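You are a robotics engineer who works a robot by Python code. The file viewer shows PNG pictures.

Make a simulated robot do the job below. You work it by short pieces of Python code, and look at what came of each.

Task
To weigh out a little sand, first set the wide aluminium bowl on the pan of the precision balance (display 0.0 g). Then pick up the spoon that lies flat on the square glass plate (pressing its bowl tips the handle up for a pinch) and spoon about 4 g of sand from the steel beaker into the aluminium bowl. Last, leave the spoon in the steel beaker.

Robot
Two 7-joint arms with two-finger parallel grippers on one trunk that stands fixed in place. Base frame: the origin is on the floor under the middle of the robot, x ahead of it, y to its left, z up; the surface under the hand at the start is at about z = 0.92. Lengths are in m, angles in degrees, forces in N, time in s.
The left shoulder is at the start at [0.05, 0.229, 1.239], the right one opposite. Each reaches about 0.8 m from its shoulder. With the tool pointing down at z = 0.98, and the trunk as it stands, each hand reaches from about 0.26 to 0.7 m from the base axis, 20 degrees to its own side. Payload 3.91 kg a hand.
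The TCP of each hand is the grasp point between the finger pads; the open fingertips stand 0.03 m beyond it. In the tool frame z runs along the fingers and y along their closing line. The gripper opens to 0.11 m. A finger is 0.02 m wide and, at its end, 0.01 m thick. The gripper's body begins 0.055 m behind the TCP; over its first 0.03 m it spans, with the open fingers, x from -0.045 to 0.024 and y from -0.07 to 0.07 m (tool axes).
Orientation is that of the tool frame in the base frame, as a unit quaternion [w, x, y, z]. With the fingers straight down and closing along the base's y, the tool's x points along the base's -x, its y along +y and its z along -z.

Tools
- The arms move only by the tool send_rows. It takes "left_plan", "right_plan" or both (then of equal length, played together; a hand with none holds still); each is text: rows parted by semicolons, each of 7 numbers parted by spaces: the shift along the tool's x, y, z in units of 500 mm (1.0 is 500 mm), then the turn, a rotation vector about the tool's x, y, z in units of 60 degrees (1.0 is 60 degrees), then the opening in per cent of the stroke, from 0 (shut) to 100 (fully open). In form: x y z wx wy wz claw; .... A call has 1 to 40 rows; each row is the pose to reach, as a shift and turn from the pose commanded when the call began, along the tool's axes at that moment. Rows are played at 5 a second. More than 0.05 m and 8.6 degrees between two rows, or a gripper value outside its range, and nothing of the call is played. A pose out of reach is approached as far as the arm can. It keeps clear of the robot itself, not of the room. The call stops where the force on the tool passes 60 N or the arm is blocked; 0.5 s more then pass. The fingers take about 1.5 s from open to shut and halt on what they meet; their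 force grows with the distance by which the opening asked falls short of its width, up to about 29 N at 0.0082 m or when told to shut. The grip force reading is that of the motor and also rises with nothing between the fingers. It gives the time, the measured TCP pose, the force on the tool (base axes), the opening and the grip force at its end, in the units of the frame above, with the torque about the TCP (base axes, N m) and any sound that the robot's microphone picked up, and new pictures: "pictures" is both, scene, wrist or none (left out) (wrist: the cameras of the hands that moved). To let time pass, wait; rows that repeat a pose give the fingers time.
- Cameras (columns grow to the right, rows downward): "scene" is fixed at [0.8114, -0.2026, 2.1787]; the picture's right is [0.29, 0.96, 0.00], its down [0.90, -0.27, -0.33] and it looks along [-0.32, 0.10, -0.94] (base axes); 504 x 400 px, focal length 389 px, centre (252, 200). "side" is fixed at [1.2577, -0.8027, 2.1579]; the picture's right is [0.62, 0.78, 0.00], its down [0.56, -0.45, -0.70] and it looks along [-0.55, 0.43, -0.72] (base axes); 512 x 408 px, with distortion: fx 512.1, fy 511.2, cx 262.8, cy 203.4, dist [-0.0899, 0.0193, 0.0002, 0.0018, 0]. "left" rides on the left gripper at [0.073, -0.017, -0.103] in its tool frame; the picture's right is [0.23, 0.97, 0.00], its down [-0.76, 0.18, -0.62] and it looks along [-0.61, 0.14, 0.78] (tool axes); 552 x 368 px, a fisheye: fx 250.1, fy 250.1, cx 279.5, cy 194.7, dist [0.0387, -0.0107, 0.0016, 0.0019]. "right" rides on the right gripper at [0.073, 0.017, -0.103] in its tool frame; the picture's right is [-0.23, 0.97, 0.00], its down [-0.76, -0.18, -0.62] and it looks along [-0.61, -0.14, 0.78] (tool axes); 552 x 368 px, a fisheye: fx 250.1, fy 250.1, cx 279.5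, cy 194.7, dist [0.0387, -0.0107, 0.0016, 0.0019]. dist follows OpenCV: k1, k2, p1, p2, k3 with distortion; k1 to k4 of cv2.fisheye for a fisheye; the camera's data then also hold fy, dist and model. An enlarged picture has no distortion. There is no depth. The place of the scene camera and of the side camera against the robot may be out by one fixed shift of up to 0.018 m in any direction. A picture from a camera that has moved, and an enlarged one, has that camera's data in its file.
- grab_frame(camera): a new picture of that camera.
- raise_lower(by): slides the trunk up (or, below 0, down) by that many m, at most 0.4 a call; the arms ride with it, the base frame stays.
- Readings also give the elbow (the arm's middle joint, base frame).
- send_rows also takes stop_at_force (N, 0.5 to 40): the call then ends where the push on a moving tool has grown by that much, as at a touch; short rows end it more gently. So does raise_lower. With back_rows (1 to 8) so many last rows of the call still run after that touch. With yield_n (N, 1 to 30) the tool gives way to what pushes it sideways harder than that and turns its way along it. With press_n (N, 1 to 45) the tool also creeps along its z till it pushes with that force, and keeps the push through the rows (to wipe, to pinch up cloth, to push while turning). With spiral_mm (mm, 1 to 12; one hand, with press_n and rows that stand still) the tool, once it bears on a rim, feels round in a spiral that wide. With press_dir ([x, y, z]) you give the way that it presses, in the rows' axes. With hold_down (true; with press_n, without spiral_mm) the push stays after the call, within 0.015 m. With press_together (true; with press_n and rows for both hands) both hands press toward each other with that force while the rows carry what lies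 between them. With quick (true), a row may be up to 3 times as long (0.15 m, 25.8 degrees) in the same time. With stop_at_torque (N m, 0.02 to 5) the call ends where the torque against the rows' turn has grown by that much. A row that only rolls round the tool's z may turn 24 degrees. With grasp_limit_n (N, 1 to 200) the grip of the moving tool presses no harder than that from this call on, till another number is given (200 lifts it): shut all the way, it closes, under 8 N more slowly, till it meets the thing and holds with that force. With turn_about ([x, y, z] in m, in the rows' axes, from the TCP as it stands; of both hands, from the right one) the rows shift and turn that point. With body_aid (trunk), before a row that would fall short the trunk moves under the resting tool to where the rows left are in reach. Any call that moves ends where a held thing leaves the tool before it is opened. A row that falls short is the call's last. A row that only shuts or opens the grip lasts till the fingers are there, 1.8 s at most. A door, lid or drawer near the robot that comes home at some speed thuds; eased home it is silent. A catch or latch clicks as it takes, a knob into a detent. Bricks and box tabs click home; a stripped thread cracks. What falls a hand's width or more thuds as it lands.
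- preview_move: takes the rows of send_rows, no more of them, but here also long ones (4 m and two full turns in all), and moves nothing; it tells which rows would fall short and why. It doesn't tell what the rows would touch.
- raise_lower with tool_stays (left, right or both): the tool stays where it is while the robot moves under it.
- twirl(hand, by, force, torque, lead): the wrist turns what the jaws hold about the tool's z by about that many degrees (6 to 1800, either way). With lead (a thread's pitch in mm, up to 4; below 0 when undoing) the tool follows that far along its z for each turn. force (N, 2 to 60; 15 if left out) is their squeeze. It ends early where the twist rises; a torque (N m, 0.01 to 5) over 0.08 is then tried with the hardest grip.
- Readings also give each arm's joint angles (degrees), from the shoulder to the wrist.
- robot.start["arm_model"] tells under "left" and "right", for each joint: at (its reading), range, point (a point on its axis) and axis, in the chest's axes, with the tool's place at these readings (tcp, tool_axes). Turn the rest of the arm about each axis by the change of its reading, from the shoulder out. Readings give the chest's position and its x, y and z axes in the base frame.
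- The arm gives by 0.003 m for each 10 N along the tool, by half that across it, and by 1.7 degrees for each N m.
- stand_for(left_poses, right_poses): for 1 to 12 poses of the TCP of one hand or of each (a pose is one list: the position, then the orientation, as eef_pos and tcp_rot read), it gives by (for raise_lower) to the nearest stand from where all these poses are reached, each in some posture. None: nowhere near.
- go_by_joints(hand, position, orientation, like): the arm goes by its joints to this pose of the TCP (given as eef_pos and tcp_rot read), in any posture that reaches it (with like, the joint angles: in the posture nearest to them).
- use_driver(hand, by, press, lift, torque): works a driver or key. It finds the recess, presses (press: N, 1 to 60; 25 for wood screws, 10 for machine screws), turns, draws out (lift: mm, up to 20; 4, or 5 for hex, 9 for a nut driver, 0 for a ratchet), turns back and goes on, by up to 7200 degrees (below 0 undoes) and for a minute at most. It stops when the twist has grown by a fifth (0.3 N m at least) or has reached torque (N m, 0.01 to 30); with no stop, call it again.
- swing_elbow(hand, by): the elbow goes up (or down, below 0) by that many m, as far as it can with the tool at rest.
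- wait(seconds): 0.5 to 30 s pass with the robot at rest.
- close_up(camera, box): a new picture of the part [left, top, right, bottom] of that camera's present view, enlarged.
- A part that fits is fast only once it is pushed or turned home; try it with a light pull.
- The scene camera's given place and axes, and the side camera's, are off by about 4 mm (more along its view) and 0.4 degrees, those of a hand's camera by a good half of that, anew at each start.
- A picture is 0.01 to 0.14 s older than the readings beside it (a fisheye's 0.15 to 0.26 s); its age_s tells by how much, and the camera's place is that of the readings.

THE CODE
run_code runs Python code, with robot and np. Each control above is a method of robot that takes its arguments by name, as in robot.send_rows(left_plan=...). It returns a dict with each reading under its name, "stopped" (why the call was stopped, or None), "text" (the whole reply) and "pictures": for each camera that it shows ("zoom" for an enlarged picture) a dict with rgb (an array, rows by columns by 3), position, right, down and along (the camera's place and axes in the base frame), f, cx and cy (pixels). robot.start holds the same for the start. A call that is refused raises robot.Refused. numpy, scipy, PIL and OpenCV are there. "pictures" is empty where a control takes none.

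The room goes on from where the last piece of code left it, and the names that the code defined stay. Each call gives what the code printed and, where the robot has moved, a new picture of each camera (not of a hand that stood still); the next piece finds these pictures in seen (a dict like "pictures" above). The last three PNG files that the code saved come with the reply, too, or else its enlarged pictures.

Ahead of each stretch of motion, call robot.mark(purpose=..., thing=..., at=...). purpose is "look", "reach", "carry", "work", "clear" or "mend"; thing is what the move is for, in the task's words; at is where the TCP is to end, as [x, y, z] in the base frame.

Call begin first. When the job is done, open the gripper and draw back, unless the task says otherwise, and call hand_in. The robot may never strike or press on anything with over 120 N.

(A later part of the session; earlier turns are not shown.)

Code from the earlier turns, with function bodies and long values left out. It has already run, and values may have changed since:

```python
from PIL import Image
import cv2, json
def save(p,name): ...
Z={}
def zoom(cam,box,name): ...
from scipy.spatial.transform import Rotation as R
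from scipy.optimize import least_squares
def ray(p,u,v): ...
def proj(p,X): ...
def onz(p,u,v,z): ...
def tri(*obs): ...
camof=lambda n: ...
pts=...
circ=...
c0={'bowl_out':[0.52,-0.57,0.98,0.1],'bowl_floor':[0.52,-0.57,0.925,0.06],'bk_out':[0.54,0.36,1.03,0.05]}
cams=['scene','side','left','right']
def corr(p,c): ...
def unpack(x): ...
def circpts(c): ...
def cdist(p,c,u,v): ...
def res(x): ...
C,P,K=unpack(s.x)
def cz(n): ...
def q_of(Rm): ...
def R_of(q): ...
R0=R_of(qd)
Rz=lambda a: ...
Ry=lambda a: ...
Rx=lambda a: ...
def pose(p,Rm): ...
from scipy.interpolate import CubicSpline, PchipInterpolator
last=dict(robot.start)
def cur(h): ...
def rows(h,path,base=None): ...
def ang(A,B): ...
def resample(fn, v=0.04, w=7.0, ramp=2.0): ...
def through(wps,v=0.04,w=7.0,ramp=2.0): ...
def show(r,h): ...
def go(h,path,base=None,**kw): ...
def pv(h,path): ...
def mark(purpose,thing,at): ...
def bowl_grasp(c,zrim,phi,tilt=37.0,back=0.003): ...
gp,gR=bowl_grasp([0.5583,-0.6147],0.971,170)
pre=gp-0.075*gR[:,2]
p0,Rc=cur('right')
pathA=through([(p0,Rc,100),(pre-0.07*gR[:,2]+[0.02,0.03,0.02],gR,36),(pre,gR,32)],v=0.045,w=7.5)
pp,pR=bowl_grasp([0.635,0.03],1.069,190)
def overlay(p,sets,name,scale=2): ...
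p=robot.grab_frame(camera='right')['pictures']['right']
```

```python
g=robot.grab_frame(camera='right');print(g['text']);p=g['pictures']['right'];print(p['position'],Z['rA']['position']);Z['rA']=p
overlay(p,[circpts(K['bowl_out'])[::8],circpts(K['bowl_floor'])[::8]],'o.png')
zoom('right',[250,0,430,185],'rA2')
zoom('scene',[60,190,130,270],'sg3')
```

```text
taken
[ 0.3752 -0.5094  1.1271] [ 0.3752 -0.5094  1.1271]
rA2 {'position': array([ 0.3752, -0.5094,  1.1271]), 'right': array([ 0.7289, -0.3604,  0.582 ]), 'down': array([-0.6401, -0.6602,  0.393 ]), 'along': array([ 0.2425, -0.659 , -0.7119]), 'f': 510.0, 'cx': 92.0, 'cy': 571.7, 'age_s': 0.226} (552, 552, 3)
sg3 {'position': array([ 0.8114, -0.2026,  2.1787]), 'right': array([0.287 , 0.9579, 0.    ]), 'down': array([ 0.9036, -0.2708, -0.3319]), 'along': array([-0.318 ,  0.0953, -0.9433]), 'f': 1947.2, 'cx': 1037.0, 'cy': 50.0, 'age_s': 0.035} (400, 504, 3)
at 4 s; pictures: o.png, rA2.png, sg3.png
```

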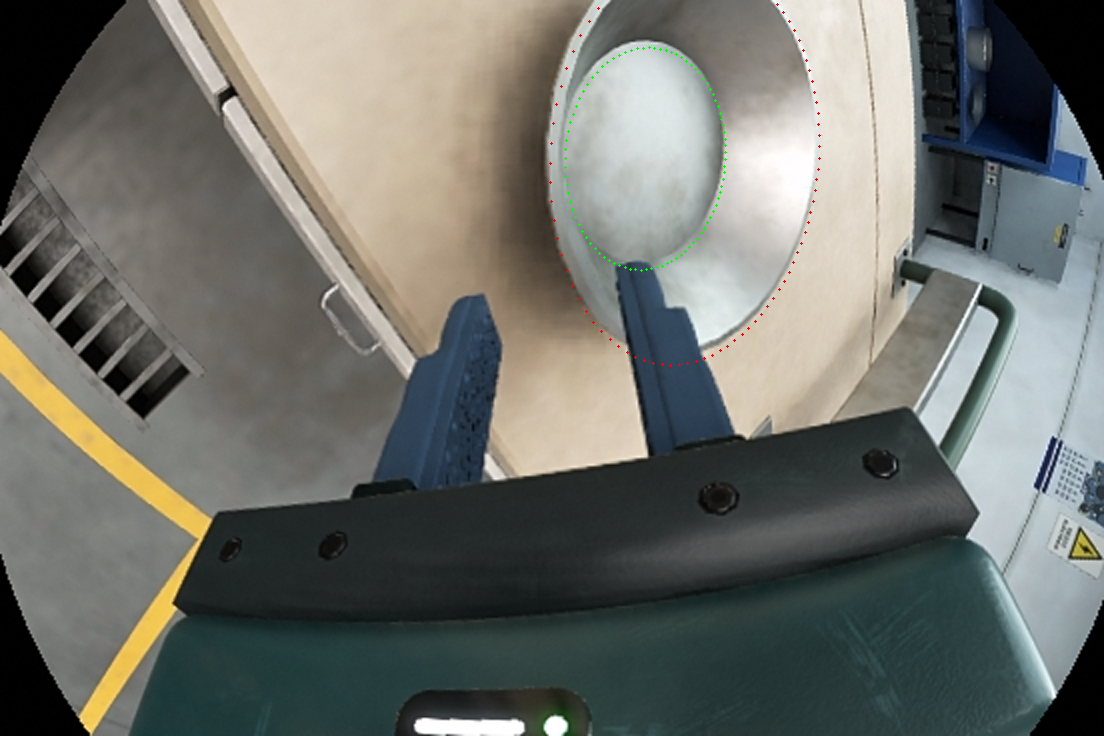

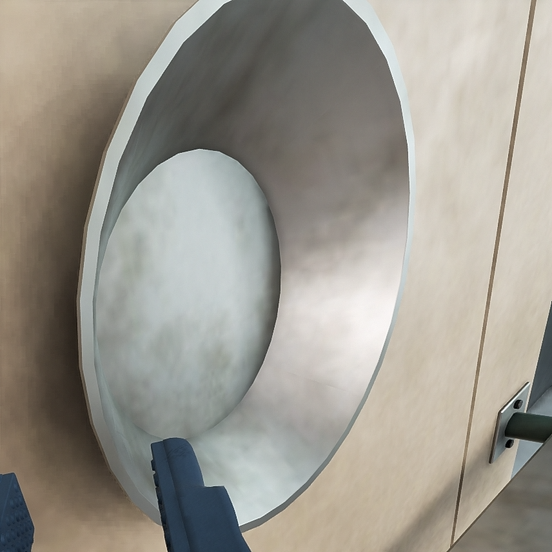

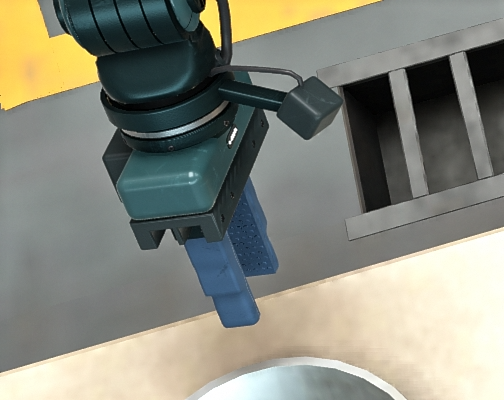

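```python
def corr(p,c):
    # c: shift (base) + shift (camera axes) + turn (camera axes)
    q=dict(p);B=np.c_[p['right'],p['down'],p['along']]
    B2=B@R.from_rotvec(c[6:]).as_matrix()
    q['position']=p['position']+c[:3]+B@c[3:6]
    q['right'],q['down'],q['along']=B2.T
    return q
def unpack(x):
    C={}
    for i,c in enumerate(cams): C[c]=np.r_[x[:3] if i<2 else np.zeros(3),x[3+6*i:9+6*i]]
    i=27;P={};K={}
    for k in pts:P[k]=x[i:i+3];i+=3
    for k in circ:K[k]=x[i:i+4];i+=4
    return C,P,K
known=[]
def res(x):
    C,P,K=unpack(x);r=list(x[:3]/0.01);cc={}
    def cam(n):
        if n not in cc: cc[n]=corr(Z[n],C[camof(n)])
        return cc[n]
    for i,c in enumerate(cams):
        s=(0.004,np.radians(.4)) if i<2 else (0.002,np.radians(.22))
        r+=list(x[3+6*i:6+6*i]/s[0]/np.array([1,1,1.5]))+list(x[6+6*i:9+6*i]/s[1])
    for k,o in pts.items():
        for n,u,v in o:r+=list((proj(cam(n),P[k])[0]-[u,v])/1.5)
    for k,o in circ.items():
        for n,u,v in o:r.append(cdist(cam(n),K[k],u,v)/2)
    for n,u,v,X in known:r+=list((proj(cam(n),X)[0]-[u,v])/2)
    return np.array(r)
circ['bowl_out']+=[('rA2',u,v) for u,v in[(200,0),(135,80),(100,172),(80,300),(88,410),(135,503),(290,505),(355,422),(404,290),(416,180),(403,70)]]
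circ['bowl_floor']+=[('rA2',u,v) for u,v in[(200,149),(140,182),(106,250),(255,180),(281,262),(258,372),(215,425),(120,408)]]
xc=np.zeros(27)
def fit():
    global C,P,K,xc
    x0=np.r_[xc,np.concatenate([P[k] if k in P else tri(*o)[0] for k,o in pts.items()]),np.concatenate([K[k] if k in K else c0[k] for k in circ])]
    s=least_squares(res,x0,loss='soft_l1',x_scale=0.01,max_nfev=30)
    C,P,K=unpack(s.x);xc=s.x[:27]
    [print(k,v[:6],np.degrees(v[6:])) for k,v in C.items()]
    [print(k,v) for k,v in {**P,**K}.items()]
    print(np.round(res(s.x),1))
fit()
```

```text
scene [-0.0004  0.0038 -0.0019  0.0006 -0.0001 -0.0041] [ 0.1399 -0.3486  0.3354]
side [-0.0004  0.0038 -0.0019 -0.0003  0.0008  0.0047] [0.0617 0.097  0.0726]
left [ 0.      0.      0.     -0.0001  0.0007  0.0005] [-0.0679  0.009  -0.0438]
right [ 0.      0.      0.      0.0013 -0.      0.0007] [-0.0015  0.1059 -0.1011]
p1 [ 0.5244 -0.1128  1.0217]
p2 [0.5241 0.1435 1.0197]
p3 [0.7912 0.1417 1.0218]
p4 [ 0.7892 -0.1125  1.0184]
btn [ 0.4756 -0.0843  1.0003]
g1 [0.4834 0.5102 0.9292]
g2 [0.5733 0.5076 0.9326]
g3 [0.483  0.4204 0.9284]
send [0.6186 0.4624 0.9339]
stip [0.4286 0.4644 0.9416]
bowl_out [ 0.559  -0.611   0.9739  0.1035]
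bowl_floor [ 0.5592 -0.611   0.9271  0.063 ]
bk_out [0.5609 0.3292 1.0329 0.0527]
[-0.   0.4 -0.2  0.2 -0.  -0.7  0.3 -0.9  0.8 -0.1  0.2  0.8  0.2  0.2  0.2 -0.1  0.4  0.2 -0.3  0.  -0.2  0.6 -0.   0.2 -0.   0.5 -0.5 -0.2  0.4
  0.  -0.2  0.1 -0.1 -0.2 -0.2  0.3  0.4 -0.1  0.4 -0.1 -0.4  0.1  0.  -0.1 -0.   0.3  0.9 -0.6 -0.3  0.2 -0.2  0.1 -0.3 -0.3  0.2  0.1  0.2 -0.2
  0.1 -0.3  0.8  0.5  0.3  0.3  0.1 -0.3 -0.2  0.3  0.  -0.3  0.3  0.2 -0.1  0.3  0.3  0.3  0.2 -0.3 -0.   0.2 -1.1  0.9 -1.2 -0.8 -0.2 -1.  -0.3
 -0.3 -0.4 -0.5  0.3 -0.1 -3.  -1.1  0.2  0.3 -0.1  0.4  0.6  0.8 -1.7  0.2 -2.4  0.4  0.5  0.1  0.3 -0.1  0.5 -1.4  1.1  0.3 -0.1  0.7 -0.9 -0.
  0.   0.2 -0.   0.5  0.3 -0.2  0.   0.   0.3 -0.1 -0.   0.1 -0.1  0.6  0.3 -0.1  0.2 -0.4 -0.2  0.3 -0.2 -0.5  0.2  0.1  0.   0.3 -0.2  0.6  0.3
 -0.3  0.  -0.4 -0.3  0.   0.3  0.1  0.1 -0.4 -0.4  0.1]
at 4 s; pictures: none, as the robot has not moved
```

```python
gp,gR=bowl_grasp([0.559,-0.611],0.9725,170,back=0.004)
mark('reach','wide aluminium bowl',gp)
p0,Rc=cur('right')
path=through([(p0,Rc,32),(gp,gR,26)],v=0.025)
path+=[(gp,gR,12),(gp,gR,0),(gp,gR,0)]
r=go('right',path,pictures='both')
```

```text
t 7.2 stopped None | pos [0.4558, -0.5937, 0.973] rot [0.244, 0.726, 0.609, 0.205] F [0.9, -0.6, -1.3] T [0.08, 0.08, 0.06] w 0.0025 g 29.2 
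  j [108.3, 90.8, -129.3, 87.9, -97.6, 32.3, -77.3] elbow [0.0658, -0.5398, 1.2316] chest [-0.0001, -0.0006, 1.2407] {'left_mean force': [-0.26, 0.06, 0.52], 'right_mean force': [0.06, 0.1, 0.7], "right joints allow a turn about the tool's z of": [250.0, -90.0]}
at 7 s; pictures: scene, right, side
```

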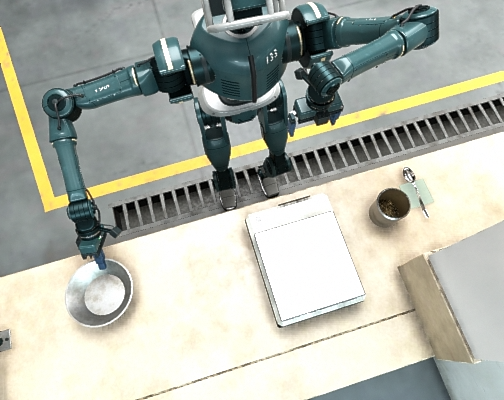

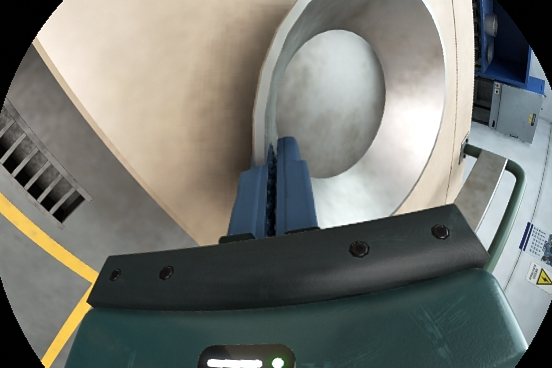

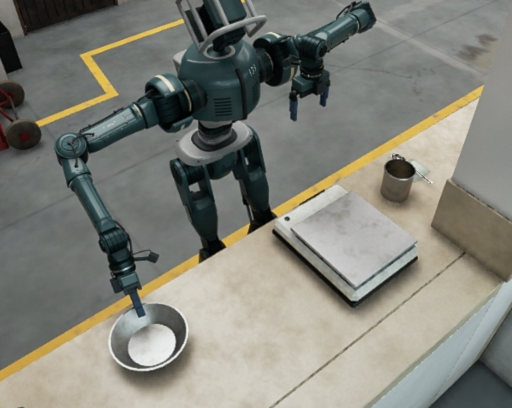

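```python
zoom('scene',[55,250,150,340],'s6')
zoom('side',[98,290,203,385],'d6')
zoom('right',[240,0,460,220],'r6')
```

```text
s6 {'position': array([ 0.8114, -0.2026,  2.1787]), 'right': array([0.287 , 0.9579, 0.    ]), 'down': array([ 0.9036, -0.2708, -0.3319]), 'along': array([-0.318 ,  0.0953, -0.9433]), 'f': 1730.8, 'cx': 916.4, 'cy': -222.2, 'age_s': 0.044} (400, 504, 3)
d6 {'position': array([ 1.2577, -0.8027,  2.1579]), 'right': array([0.6201, 0.7845, 0.    ]), 'down': array([ 0.5632, -0.4451, -0.6962]), 'along': array([-0.5462,  0.4317, -0.7178]), 'f': 2123.0, 'cx': 730.0, 'cy': -361.3, 'age_s': 0.036} (410, 512, 3)
r6 {'position': array([ 0.4209, -0.5133,  1.0654]), 'right': array([ 0.7247, -0.3593,  0.5879]), 'down': array([-0.6427, -0.6601,  0.3889]), 'along': array([ 0.2484, -0.6597, -0.7093]), 'f': 413.4, 'cx': 83.7, 'cy': 501.9, 'age_s': 0.235} (552, 552, 3)
at 7 s; pictures: s6.png, d6.png, r6.png
```

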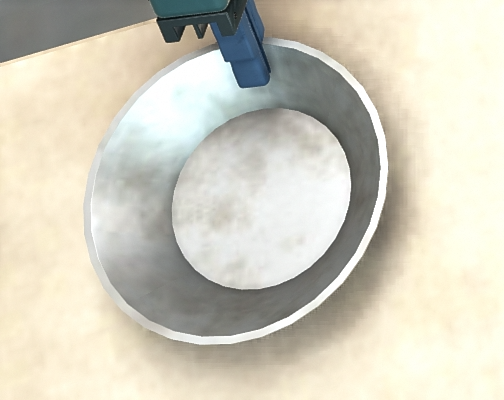

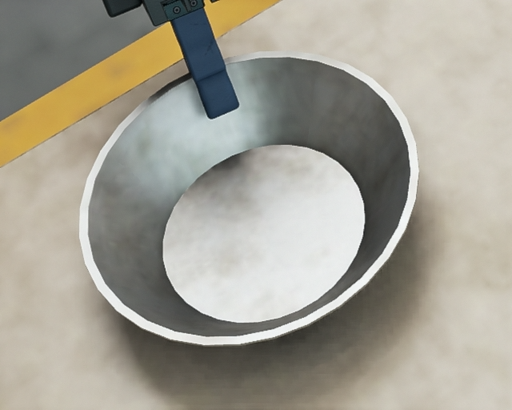

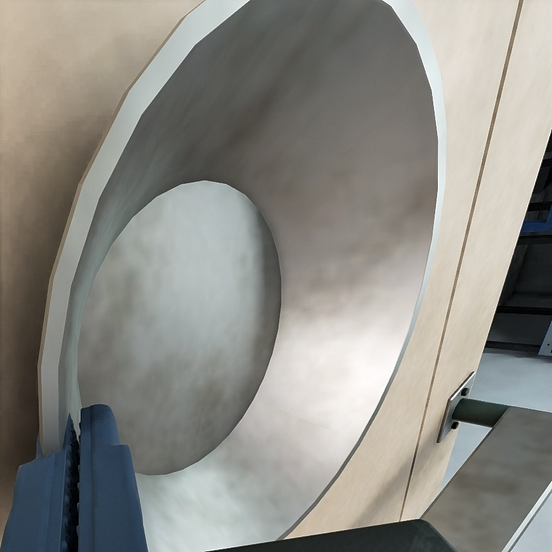

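```python
def bowlpts(x,which):
    Q=R.from_rotvec([x[3],x[4],0]).as_matrix()
    c=[0,0,0.0468,0.1035] if which=='o' else [0,0,0,0.063]
    return circpts(c)@Q.T+x[:3]
def curved(p,X,u,v):
    uv=proj(p,X);d=uv-[u,v];i=np.argmin((d[:-1]**2).sum(1));t=uv[i+1]-uv[i];t/=np.linalg.norm(t)
    return d[i,0]*t[1]-d[i,1]*t[0]
ob=[('s6','o',[(387,172),(84,222),(215,344),(355,78),(125,110),(340,280),(125,310)]),
('s6','f',[(272,108),(351,185),(172,208),(250,290)]),
('d6','o',[(280,51),(418,172),(80,225),(222,345),(385,90),(125,122),(115,305),(370,280)]),
('d6','f',[(282,145),(365,215),(163,245),(245,322)]),
('r6','o',[(205,0),(130,92),(79,185),(42,358),(447,170),(430,45),(415,330),(340,475)]),
('r6','f',[(205,181),(281,285),(120,236),(250,400),(160,475)])]
s=least_squares(lambda x:[curved(cz(n),bowlpts(x,w),u,v) for n,w,l in ob for u,v in l],[0.559,-0.611,0.935,0,-0.1],x_scale=0.01)
print(s.x,np.degrees(s.x[3:]),np.round(s.fun,1))
bx=s.x;p0,Rc=cur('right')
Qb=R.from_rotvec([bx[3],bx[4],0]).as_matrix()
# hand pose in the bowl's frame
hb=Qb.T@(p0-bx[:3]);hR=Qb.T@Rc;print(hb,hR)
BC=np.array([0.635,0.028])
def hand_for(c,yaw): return np.array(c)+Rz(yaw)@hb,Rz(yaw)@hR
pp,pR=hand_for([*BC,1.021+0.004],22)
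print(pp)
w1=hand_for([0.555,-0.58,1.02],0);w2=hand_for([0.59,-0.33,1.10],8);w3=hand_for([0.63,-0.03,1.09],20);w4=hand_for([*BC,1.042],22)
pathB=through([(p0,Rc,0),(*w1,0),(*w2,0),(*w3,0),(*w4,0)],v=0.04)
print(len(pathB));pv('right',pathB)
for p,Q,g in pathB[::2]: print(p,p-0.19*Q[:,2],p+Q@[0.073,0.017,-0.103])
```

```text
[ 0.5513 -0.6132  0.9309 -0.0021 -0.0665] [-0.1208 -3.8097] [-1.   0.  -0.5 -0.4 -3.1 -3.3 -1.8  0.9 -0.1  0.8  0.4  0.5 -0.6 -0.4  0.3 -0.1 -1.  -2.3  0.6  0.7  0.3  0.9 -0.4 -0.1 -1.   2.4 -2.6  1.  -2.6
  1.7  0.5  1.3  0.6 -1.6 -2.2 -1.1]
[-0.0925  0.0194  0.0484] [[ 0.1735  0.823   0.5409]
 [ 0.9848 -0.14   -0.1029]
 [-0.009   0.5505 -0.8348]]
[0.542  0.0114 1.0734]
20
every row is in reach
[ 0.4562 -0.5927  0.9863] [ 0.3448 -0.5727  1.1388] [ 0.422  -0.5123  1.079 ]
[ 0.4602 -0.5731  1.0493] [ 0.3564 -0.5534  1.2072] [ 0.4306 -0.4929  1.1438]
[ 0.4696 -0.5149  1.1009] [ 0.3665 -0.4971  1.2595] [ 0.439  -0.4352  1.1955]
[ 0.4797 -0.4411  1.1293] [ 0.3759 -0.4279  1.2879] [ 0.4456 -0.3629  1.224 ]
[ 0.4901 -0.3637  1.1457] [ 0.3858 -0.3559  1.3043] [ 0.4522 -0.2874  1.2404]
[ 0.5014 -0.2848  1.1482] [ 0.3968 -0.2825  1.3068] [ 0.4595 -0.2106  1.2429]
[ 0.5133 -0.2059  1.147 ] [ 0.4088 -0.2098  1.3056] [ 0.4671 -0.1343  1.2417]
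[ 0.5252 -0.127   1.1443] [ 0.4211 -0.1373  1.3029] [ 0.4747 -0.0584  1.239 ]
[ 0.5359 -0.0481  1.1389] [ 0.4326 -0.0645  1.2975] [0.4814 0.0175 1.2336]
[0.5414 0.0036 1.1012] [ 0.4387 -0.0163  1.2598] [0.4847 0.0673 1.1959]
at 7 s; pictures: scene, side
```

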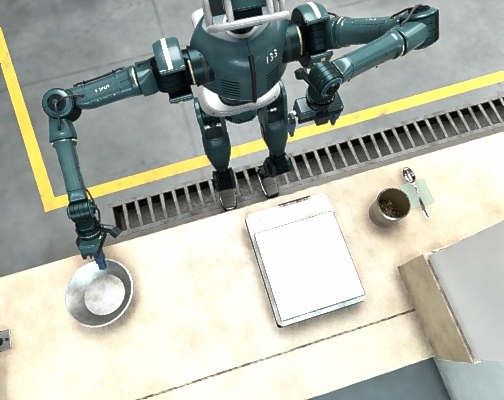

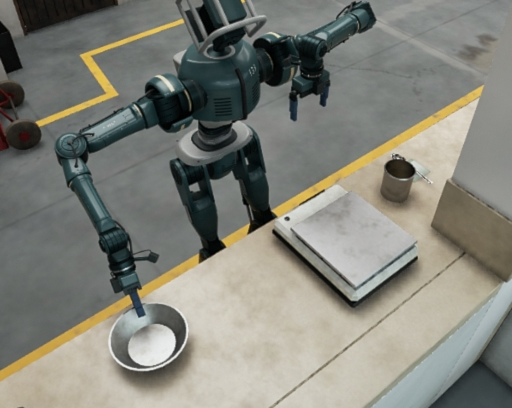

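```python
mark('carry','wide aluminium bowl',pp)
r=go('right',pathB,pictures='both')
p=robot.grab_frame(camera='right')['pictures']['right'];Z['rB']=p
p0,Rc=cur('right')
Qn=Rc@hR.T;cn=p0-Qn@hb;print(cn,np.degrees(R.from_matrix(Qn).as_rotvec()))
def seg(a,b,n=30): return np.linspace(a,b,n)
pan=np.vstack([seg(P['p1'],P['p2']),seg(P['p2'],P['p3']),seg(P['p3'],P['p4']),seg(P['p4'],P['p1'])])
overlay(cz('rB'),[circpts([0,0,0.0468,0.1035])[::8]@Qn.T+cn,circpts([0,0,0,0.063])[::8]@Qn.T+cn,pan,circpts(K['bk_out'])[::16]],'o.png')
```

```text
t 8.9 stopped stopped in row 7 (right hand): the held thing left the tool; the commanded pose is now the measured one | pos [0.4768, -0.4791, 1.1157] rot [0.22, 0.72, 0.631, 0.185] F [0.3, -0.1, 0.6] T [-0.01, 0.01, -0.01] w 0.0003 g 22.7 
  j [115.5, 87.2, -110.1, 105.6, -103.4, 65.2, -61.4] elbow [0.0827, -0.5405, 1.2503] chest [-0.0002, -0.001, 1.2407] {"right joints allow a turn about the tool's z of": [230.0, -110.0], 'heard': 'thud', 'stopped in row 7 (right hand)': 'the held thing left the tool; the commanded pose is now the measured one'}
[ 0.57   -0.495   1.0673] [-0.1294  0.0048  2.2607]
at 9 s; pictures: scene, right, side, o.png
```

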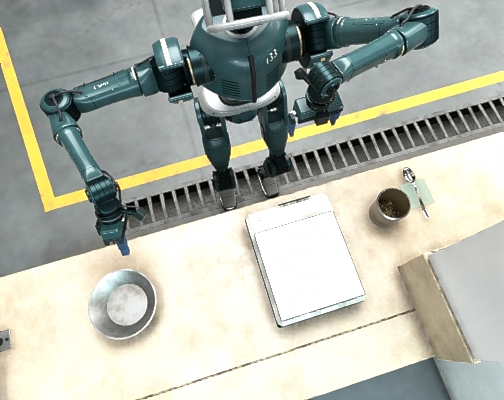

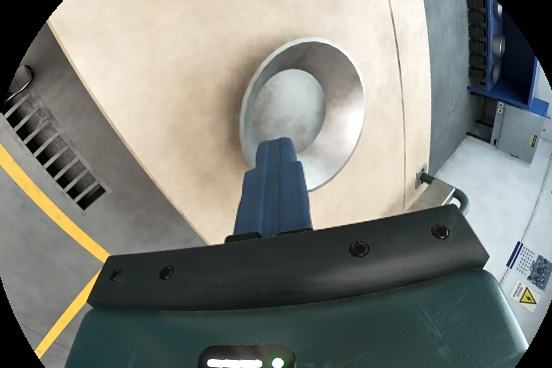

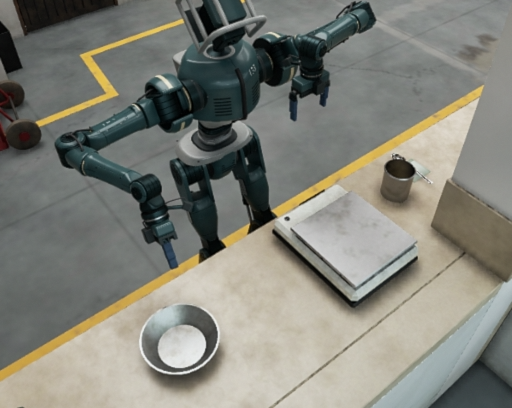

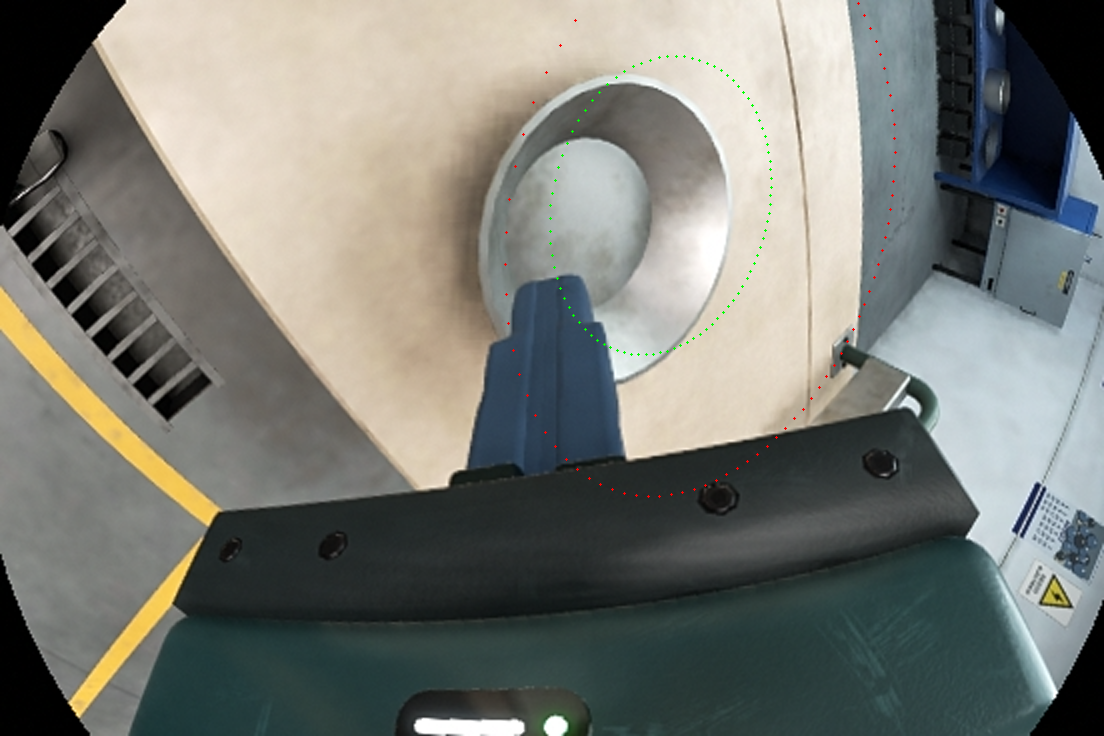

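```python
pg=np.array([0.4558, -0.5937, 0.973]);Rg=R_of([0.244, 0.726, 0.609, 0.205])
for names in (['s6','d6'],['r6']):
    s=least_squares(lambda x:[curved(cz(n),bowlpts(x,w),u,v) for n,w,l in ob if n in names for u,v in l],[0.559,-0.611,0.935,0,-0.1],x_scale=0.01)
    print(names,s.x,np.degrees(s.x[3:]),np.round(s.fun,1))
    for w in 'of':
        X=(bowlpts(s.x,w)-pg)@Rg;i=np.argmin(np.abs(X[:,0])+(X[:,1]>0.04));print(w,X[i])
def fingerlines(p,Q,w):
    L=[]
    for sy in(-1,1):
        for z in (0.03,0.02,0.01,0,-0.01):
            L.append(seg([0.01,sy*w/2,z],[0.01,sy*(w/2+0.01),z],8))
    return np.vstack(L)@Q.T+p
overlay(cz('r6'),[fingerlines(pg,Rg,0.0025),bowlpts(s.x,'o')[::3]],'o.png')
zoom('scene',[78,260,168,346],'s7')
zoom('right',[220,25,390,200],'r7')
```

```text
['s6', 'd6'] [ 0.5511 -0.613   0.9307  0.0029 -0.0708] [ 0.1689 -4.0574] [-0.7  0.5  0.1 -0.7 -2.8 -2.6 -1.3  0.7 -0.3  1.4  0.8  0.3 -0.1 -0.3  0.7 -0.4 -0.8 -2.3  1.4  0.4  0.1  1.3 -0.1]
o [-0.0004 -0.009  -0.0034]
f [-0.0002 -0.0007  0.0579]
['r6'] [ 0.5533 -0.6137  0.9299 -0.0108 -0.0714] [-0.6191 -4.0899] [ 0.1 -1.2  2.4 -1.4  1.3 -1.   1.1  0.2  0.9 -0.6 -1.1 -2.8  0.9]
o [-0.0001 -0.008  -0.0012]
f [-0.      0.0005  0.0602]
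s7 {'position': array([ 0.8114, -0.2026,  2.1787]), 'right': array([0.287 , 0.9579, 0.    ]), 'down': array([ 0.9036, -0.2708, -0.3319]), 'along': array([-0.318 ,  0.0953, -0.9433]), 'f': 1811.3, 'cx': 852.0, 'cy': -279.1, 'age_s': 0.047} (400, 504, 3)
r7 {'position': array([ 0.444 , -0.4012,  1.2108]), 'right': array([ 0.7757, -0.3293,  0.5383]), 'down': array([-0.5894, -0.6827,  0.4319]), 'along': array([ 0.2253, -0.6524, -0.7237]), 'f': 631.7, 'cx': 190.1, 'cy': 537.6, 'age_s': 0.237} (552, 552, 3)
at 9 s; pictures: o.png, s7.png, r7.png
```

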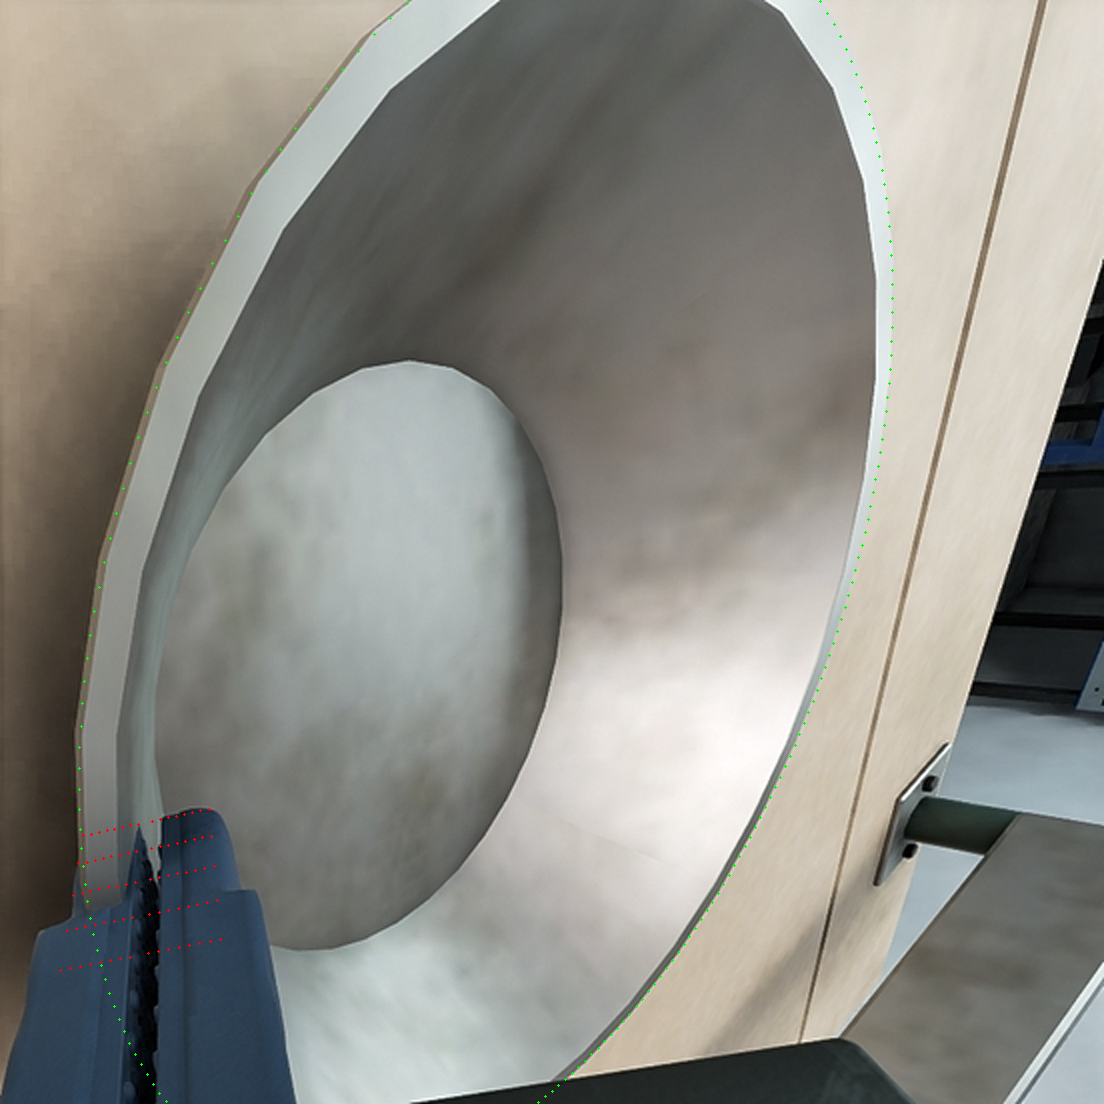

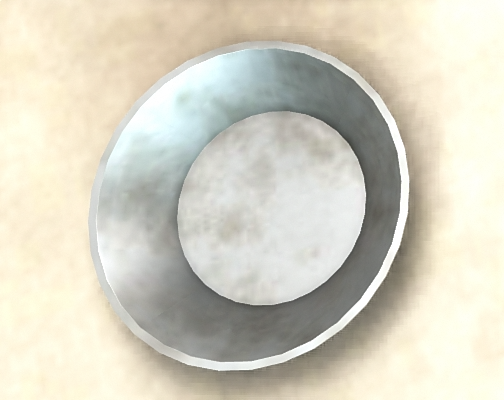

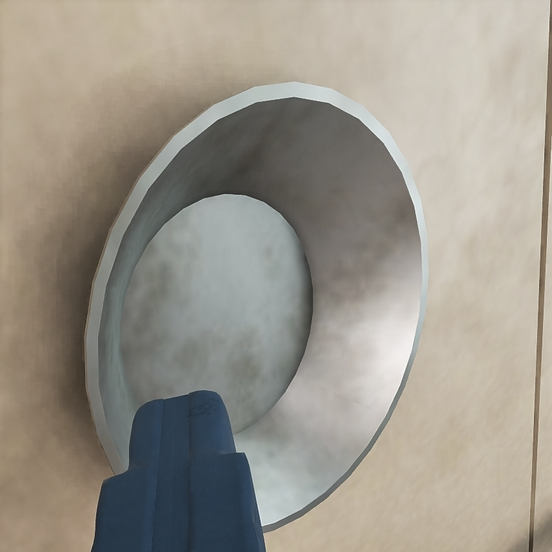

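```python
ob=[('s7','o',[(268,41),(409,182),(89,230),(232,371),(378,92),(130,118),(362,300),(128,326)]),
('s7','f',[(285,111),(366,195),(178,218),(262,305)]),
('r7','o',[(295,82),(428,280),(86,345),(395,138),(170,143),(118,222),(400,385),(325,492)]),
('r7','f',[(228,194),(314,300),(150,242),(285,395)])]
def fitbowl(ob,x0):
    s=least_squares(lambda x:[curved(cz(n),bowlpts(x,w),u,v) for n,w,l in ob for u,v in l],x0,x_scale=0.01)
    print(s.x,np.degrees(s.x[3:]),np.round(s.fun,1));return s.x
bx=fitbowl(ob,[0.6,-0.555,0.927,0,0])
c=np.array([bx[0],bx[1],0.927])
g0,gR=hand_for(c,0)
gp=g0+0.012*gR[:,2]
print(gp,'lowest finger corner',gp+gR@[0,-0.021,0.03])
pre=gp-0.07*gR[:,2]
p0,Rc=cur('right')
pathC=through([(p0,Rc,0),(pre+[0.005,0.015,0.03],gR,28),(pre,gR,28),(gp-0.035*gR[:,2],gR,24),(gp,gR,20)],v=0.025)
pv('right',pathC)
for p,Q,g in pathC: print(p,(p-gp)@gR,round(g))
```

```text
[ 0.6018 -0.5512  0.9283  0.028   0.0032] [1.6033 0.1831] [-0.1  1.5  0.4 -0.3  2.4 -4.8 -5.2 -0.9  0.2 -0.1  1.4 -0.   1.1 -0.7 -1.6 -0.5  1.1 -1.  -3.1 -2.3 -1.5  1.4 -1.1  4.8]
[ 0.5158 -0.533   0.9654] lowest finger corner [ 0.5147 -0.5332  0.9288]
every row is in reach
[ 0.4783 -0.4829  1.1084] [ 0.0416  0.0409 -0.1448] 5
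[ 0.4806 -0.4904  1.0938] [ 0.0347  0.0358 -0.1306] 14
[ 0.4825 -0.5017  1.0717] [ 0.0241  0.0268 -0.1099] 25
[ 0.4827 -0.5131  1.0495] [ 0.0131  0.0163 -0.0902] 28
[ 0.4782 -0.5247  1.0279] [ 0.0011  0.0023 -0.0734] 28
[ 0.4875 -0.5282  1.0061] [-0.0005 -0.0015 -0.0498] 26
[ 0.5023 -0.5304  0.9862] [-0.     -0.     -0.0249] 23
[ 0.5113 -0.5322  0.9723] [ 0.     -0.     -0.0083] 21
[ 0.5158 -0.533   0.9654] [0. 0. 0.] 20
at 9 s; pictures: scene, side
```

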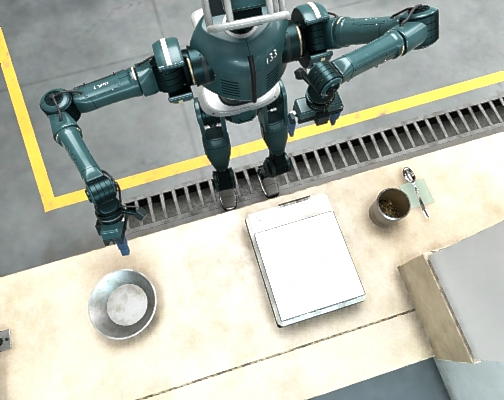

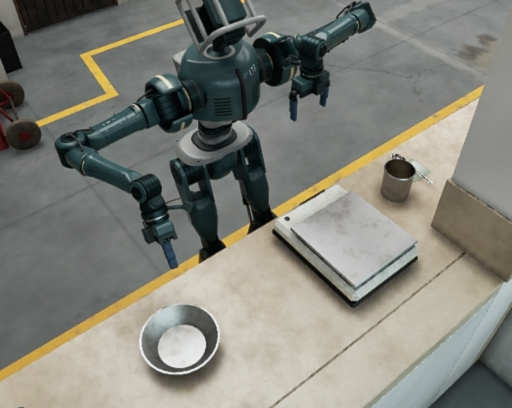

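```python
zoom('scene',[78,260,168,346],'s7')
zoom('right',[220,25,390,200],'r7')
zoom('side',[128,293,233,385],'d7')
b0=np.r_[bx[:2]+[0,-0.001],0.927,0,0]
for n in('s7','r7','d7'): overlay(cz(n),[bowlpts(b0,'o')[::4],bowlpts(b0,'f')[::4]],'o'+n+'.png')
```

```text
s7 {'position': array([ 0.8114, -0.2026,  2.1787]), 'right': array([0.287 , 0.9579, 0.    ]), 'down': array([ 0.9036, -0.2708, -0.3319]), 'along': array([-0.318 ,  0.0953, -0.9433]), 'f': 1811.3, 'cx': 852.0, 'cy': -279.1, 'age_s': 0.047} (400, 504, 3)
r7 {'position': array([ 0.444 , -0.4012,  1.2108]), 'right': array([ 0.7757, -0.3293,  0.5383]), 'down': array([-0.5894, -0.6827,  0.4319]), 'along': array([ 0.2253, -0.6524, -0.7237]), 'f': 631.7, 'cx': 190.1, 'cy': 537.6, 'age_s': 0.237} (552, 552, 3)
d7 {'position': array([ 1.2577, -0.8027,  2.1579]), 'right': array([0.6201, 0.7845, 0.    ]), 'down': array([ 0.5632, -0.4451, -0.6962]), 'along': array([-0.5462,  0.4317, -0.7178]), 'f': 2201.5, 'cx': 615.8, 'cy': -387.1, 'age_s': 0.039} (410, 512, 3)
at 9 s; pictures: os7.png, or7.png, od7.png
```

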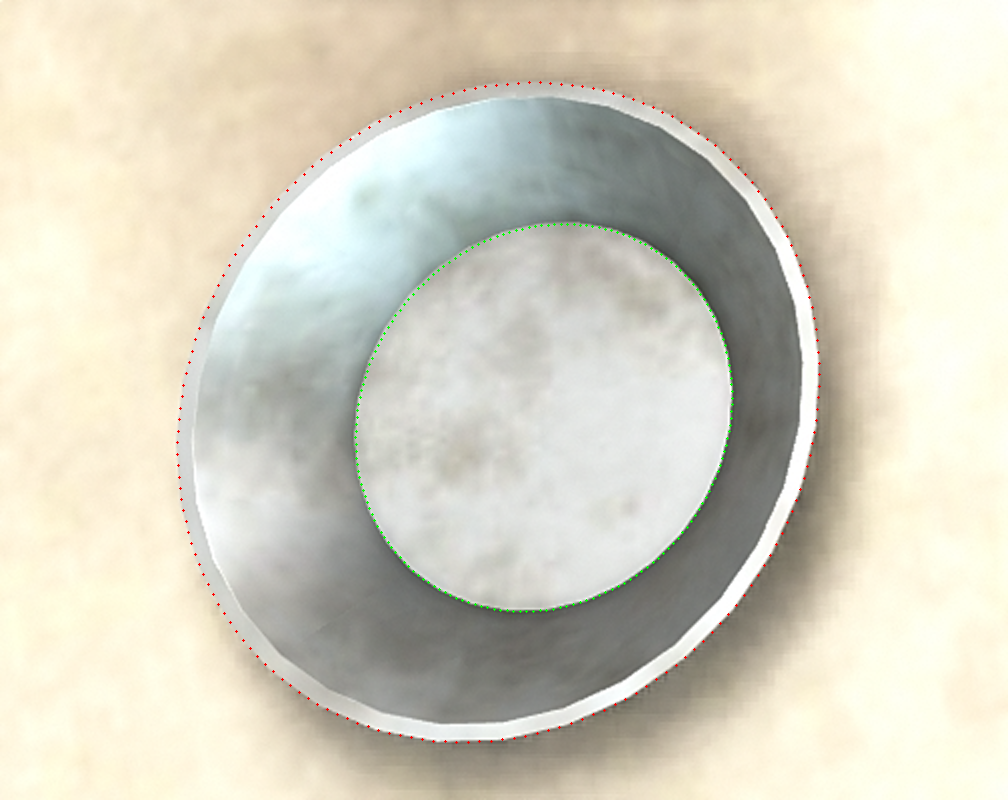

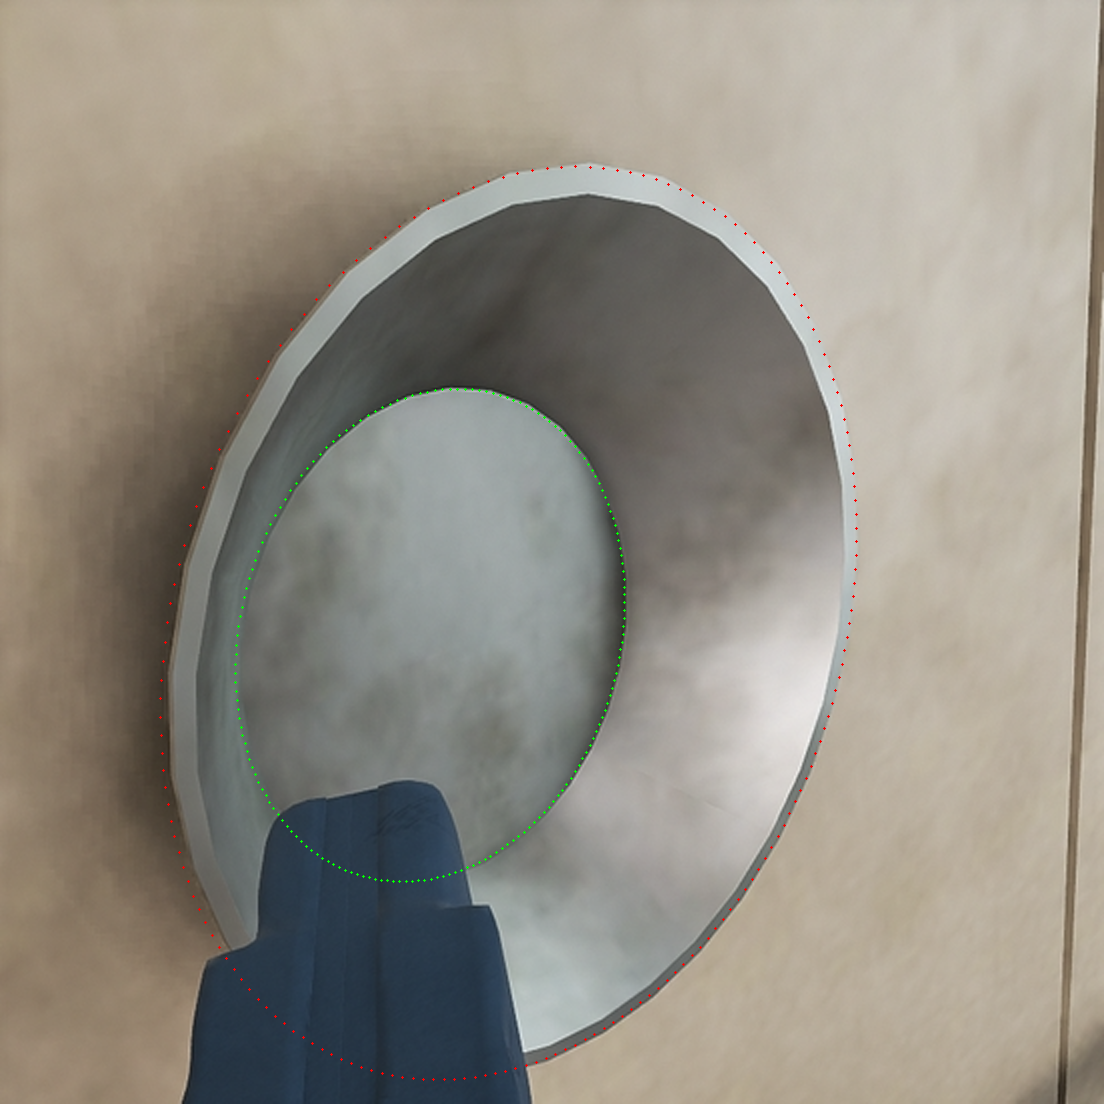

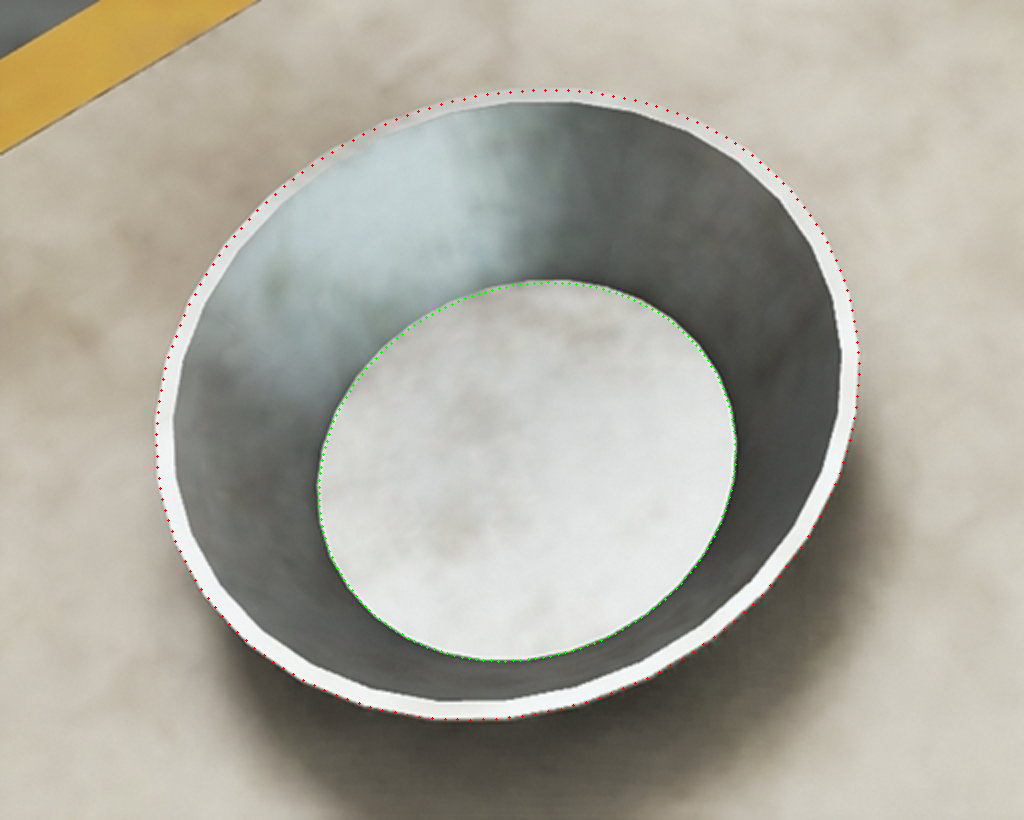

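```python
c=b0[:3].copy()
def wall_grasp(c,phi,tilt,r_tip,z_tip):
    rh=np.array([np.cos(np.radians(phi)),np.sin(np.radians(phi)),0]);t=np.radians(tilt);ez=np.array([0,0,1.])
    z=-np.sin(t)*rh-np.cos(t)*ez;y=-(np.cos(t)*rh-np.sin(t)*ez);x=np.cross(y,z)
    return c+r_tip*rh+z_tip*ez-0.03*z,np.c_[x,y,z]
gp,gR=wall_grasp(c,172,35,0.0725,0.0145)
print(gp,'lowest finger corner',gp+gR@[0,-0.021,0.03])
pre=gp-0.07*gR[:,2]
p0,Rc=cur('right')
pathC=through([(p0,Rc,10),(pre+[0.0,0.012,0.03],gR,28),(pre,gR,28),(gp-0.035*gR[:,2],gR,24),(gp,gR,20)],v=0.022)
pathC+=[(gp,gR,14),(gp,gR,9),(gp,gR,4),(gp,gR,4)]
mark('mend','wide aluminium bowl',gp)
r=go('right',pathC)
zoom('right',[240,0,460,220],'r8')
zoom('scene',[78,260,168,346],'s8')
p0,Rc=cur('right')
overlay(cz('r8'),[fingerlines(p0,Rc,r['right_width']),bowlpts(b0,'o')[::3],bowlpts(b0,'f')[::3]],'o.png')
overlay(cz('s8'),[fingerlines(p0,Rc,r['right_width']),bowlpts(b0,'o')[::3],bowlpts(b0,'f')[::3]],'o2.png')
```

```text
[ 0.5129 -0.5397  0.9661] lowest finger corner [ 0.5129 -0.5397  0.9295]
t 12.5 stopped None | pos [0.5135, -0.5395, 0.9666] rot [0.229, 0.719, 0.626, 0.197] F [1.1, -0.5, -0.3] T [0.06, 0.02, 0.01] w 0.0043 g 0.7 
  j [95.9, 78.7, -119.1, 85.1, -100.9, 33.3, -67.1] elbow [0.1293, -0.5298, 1.2389] chest [-0.0001, -0.0007, 1.2407] {'left_mean force': [0.07, -0.09, -0.11], 'right_mean force': [0.25, 0.16, 0.07], "right joints allow a turn about the tool's z of": [240.0, -100.0]}
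r8 {'position': array([ 0.4776, -0.4606,  1.0592]), 'right': array([ 0.7566, -0.3338,  0.5623]), 'down': array([-0.6054, -0.6827,  0.4092]), 'along': array([ 0.2472, -0.65  , -0.7186]), 'f': 413.4, 'cx': 83.7, 'cy': 501.9, 'age_s': 0.213} (552, 552, 3)
s8 {'position': array([ 0.8114, -0.2026,  2.1787]), 'right': array([0.287 , 0.9579, 0.    ]), 'down': array([ 0.9036, -0.2708, -0.3319]), 'along': array([-0.318 ,  0.0953, -0.9433]), 'f': 1811.3, 'cx': 852.0, 'cy': -279.1, 'age_s': 0.022} (400, 504, 3)
at 13 s; pictures: scene, right, side, s8.png, o.png, o2.png
```

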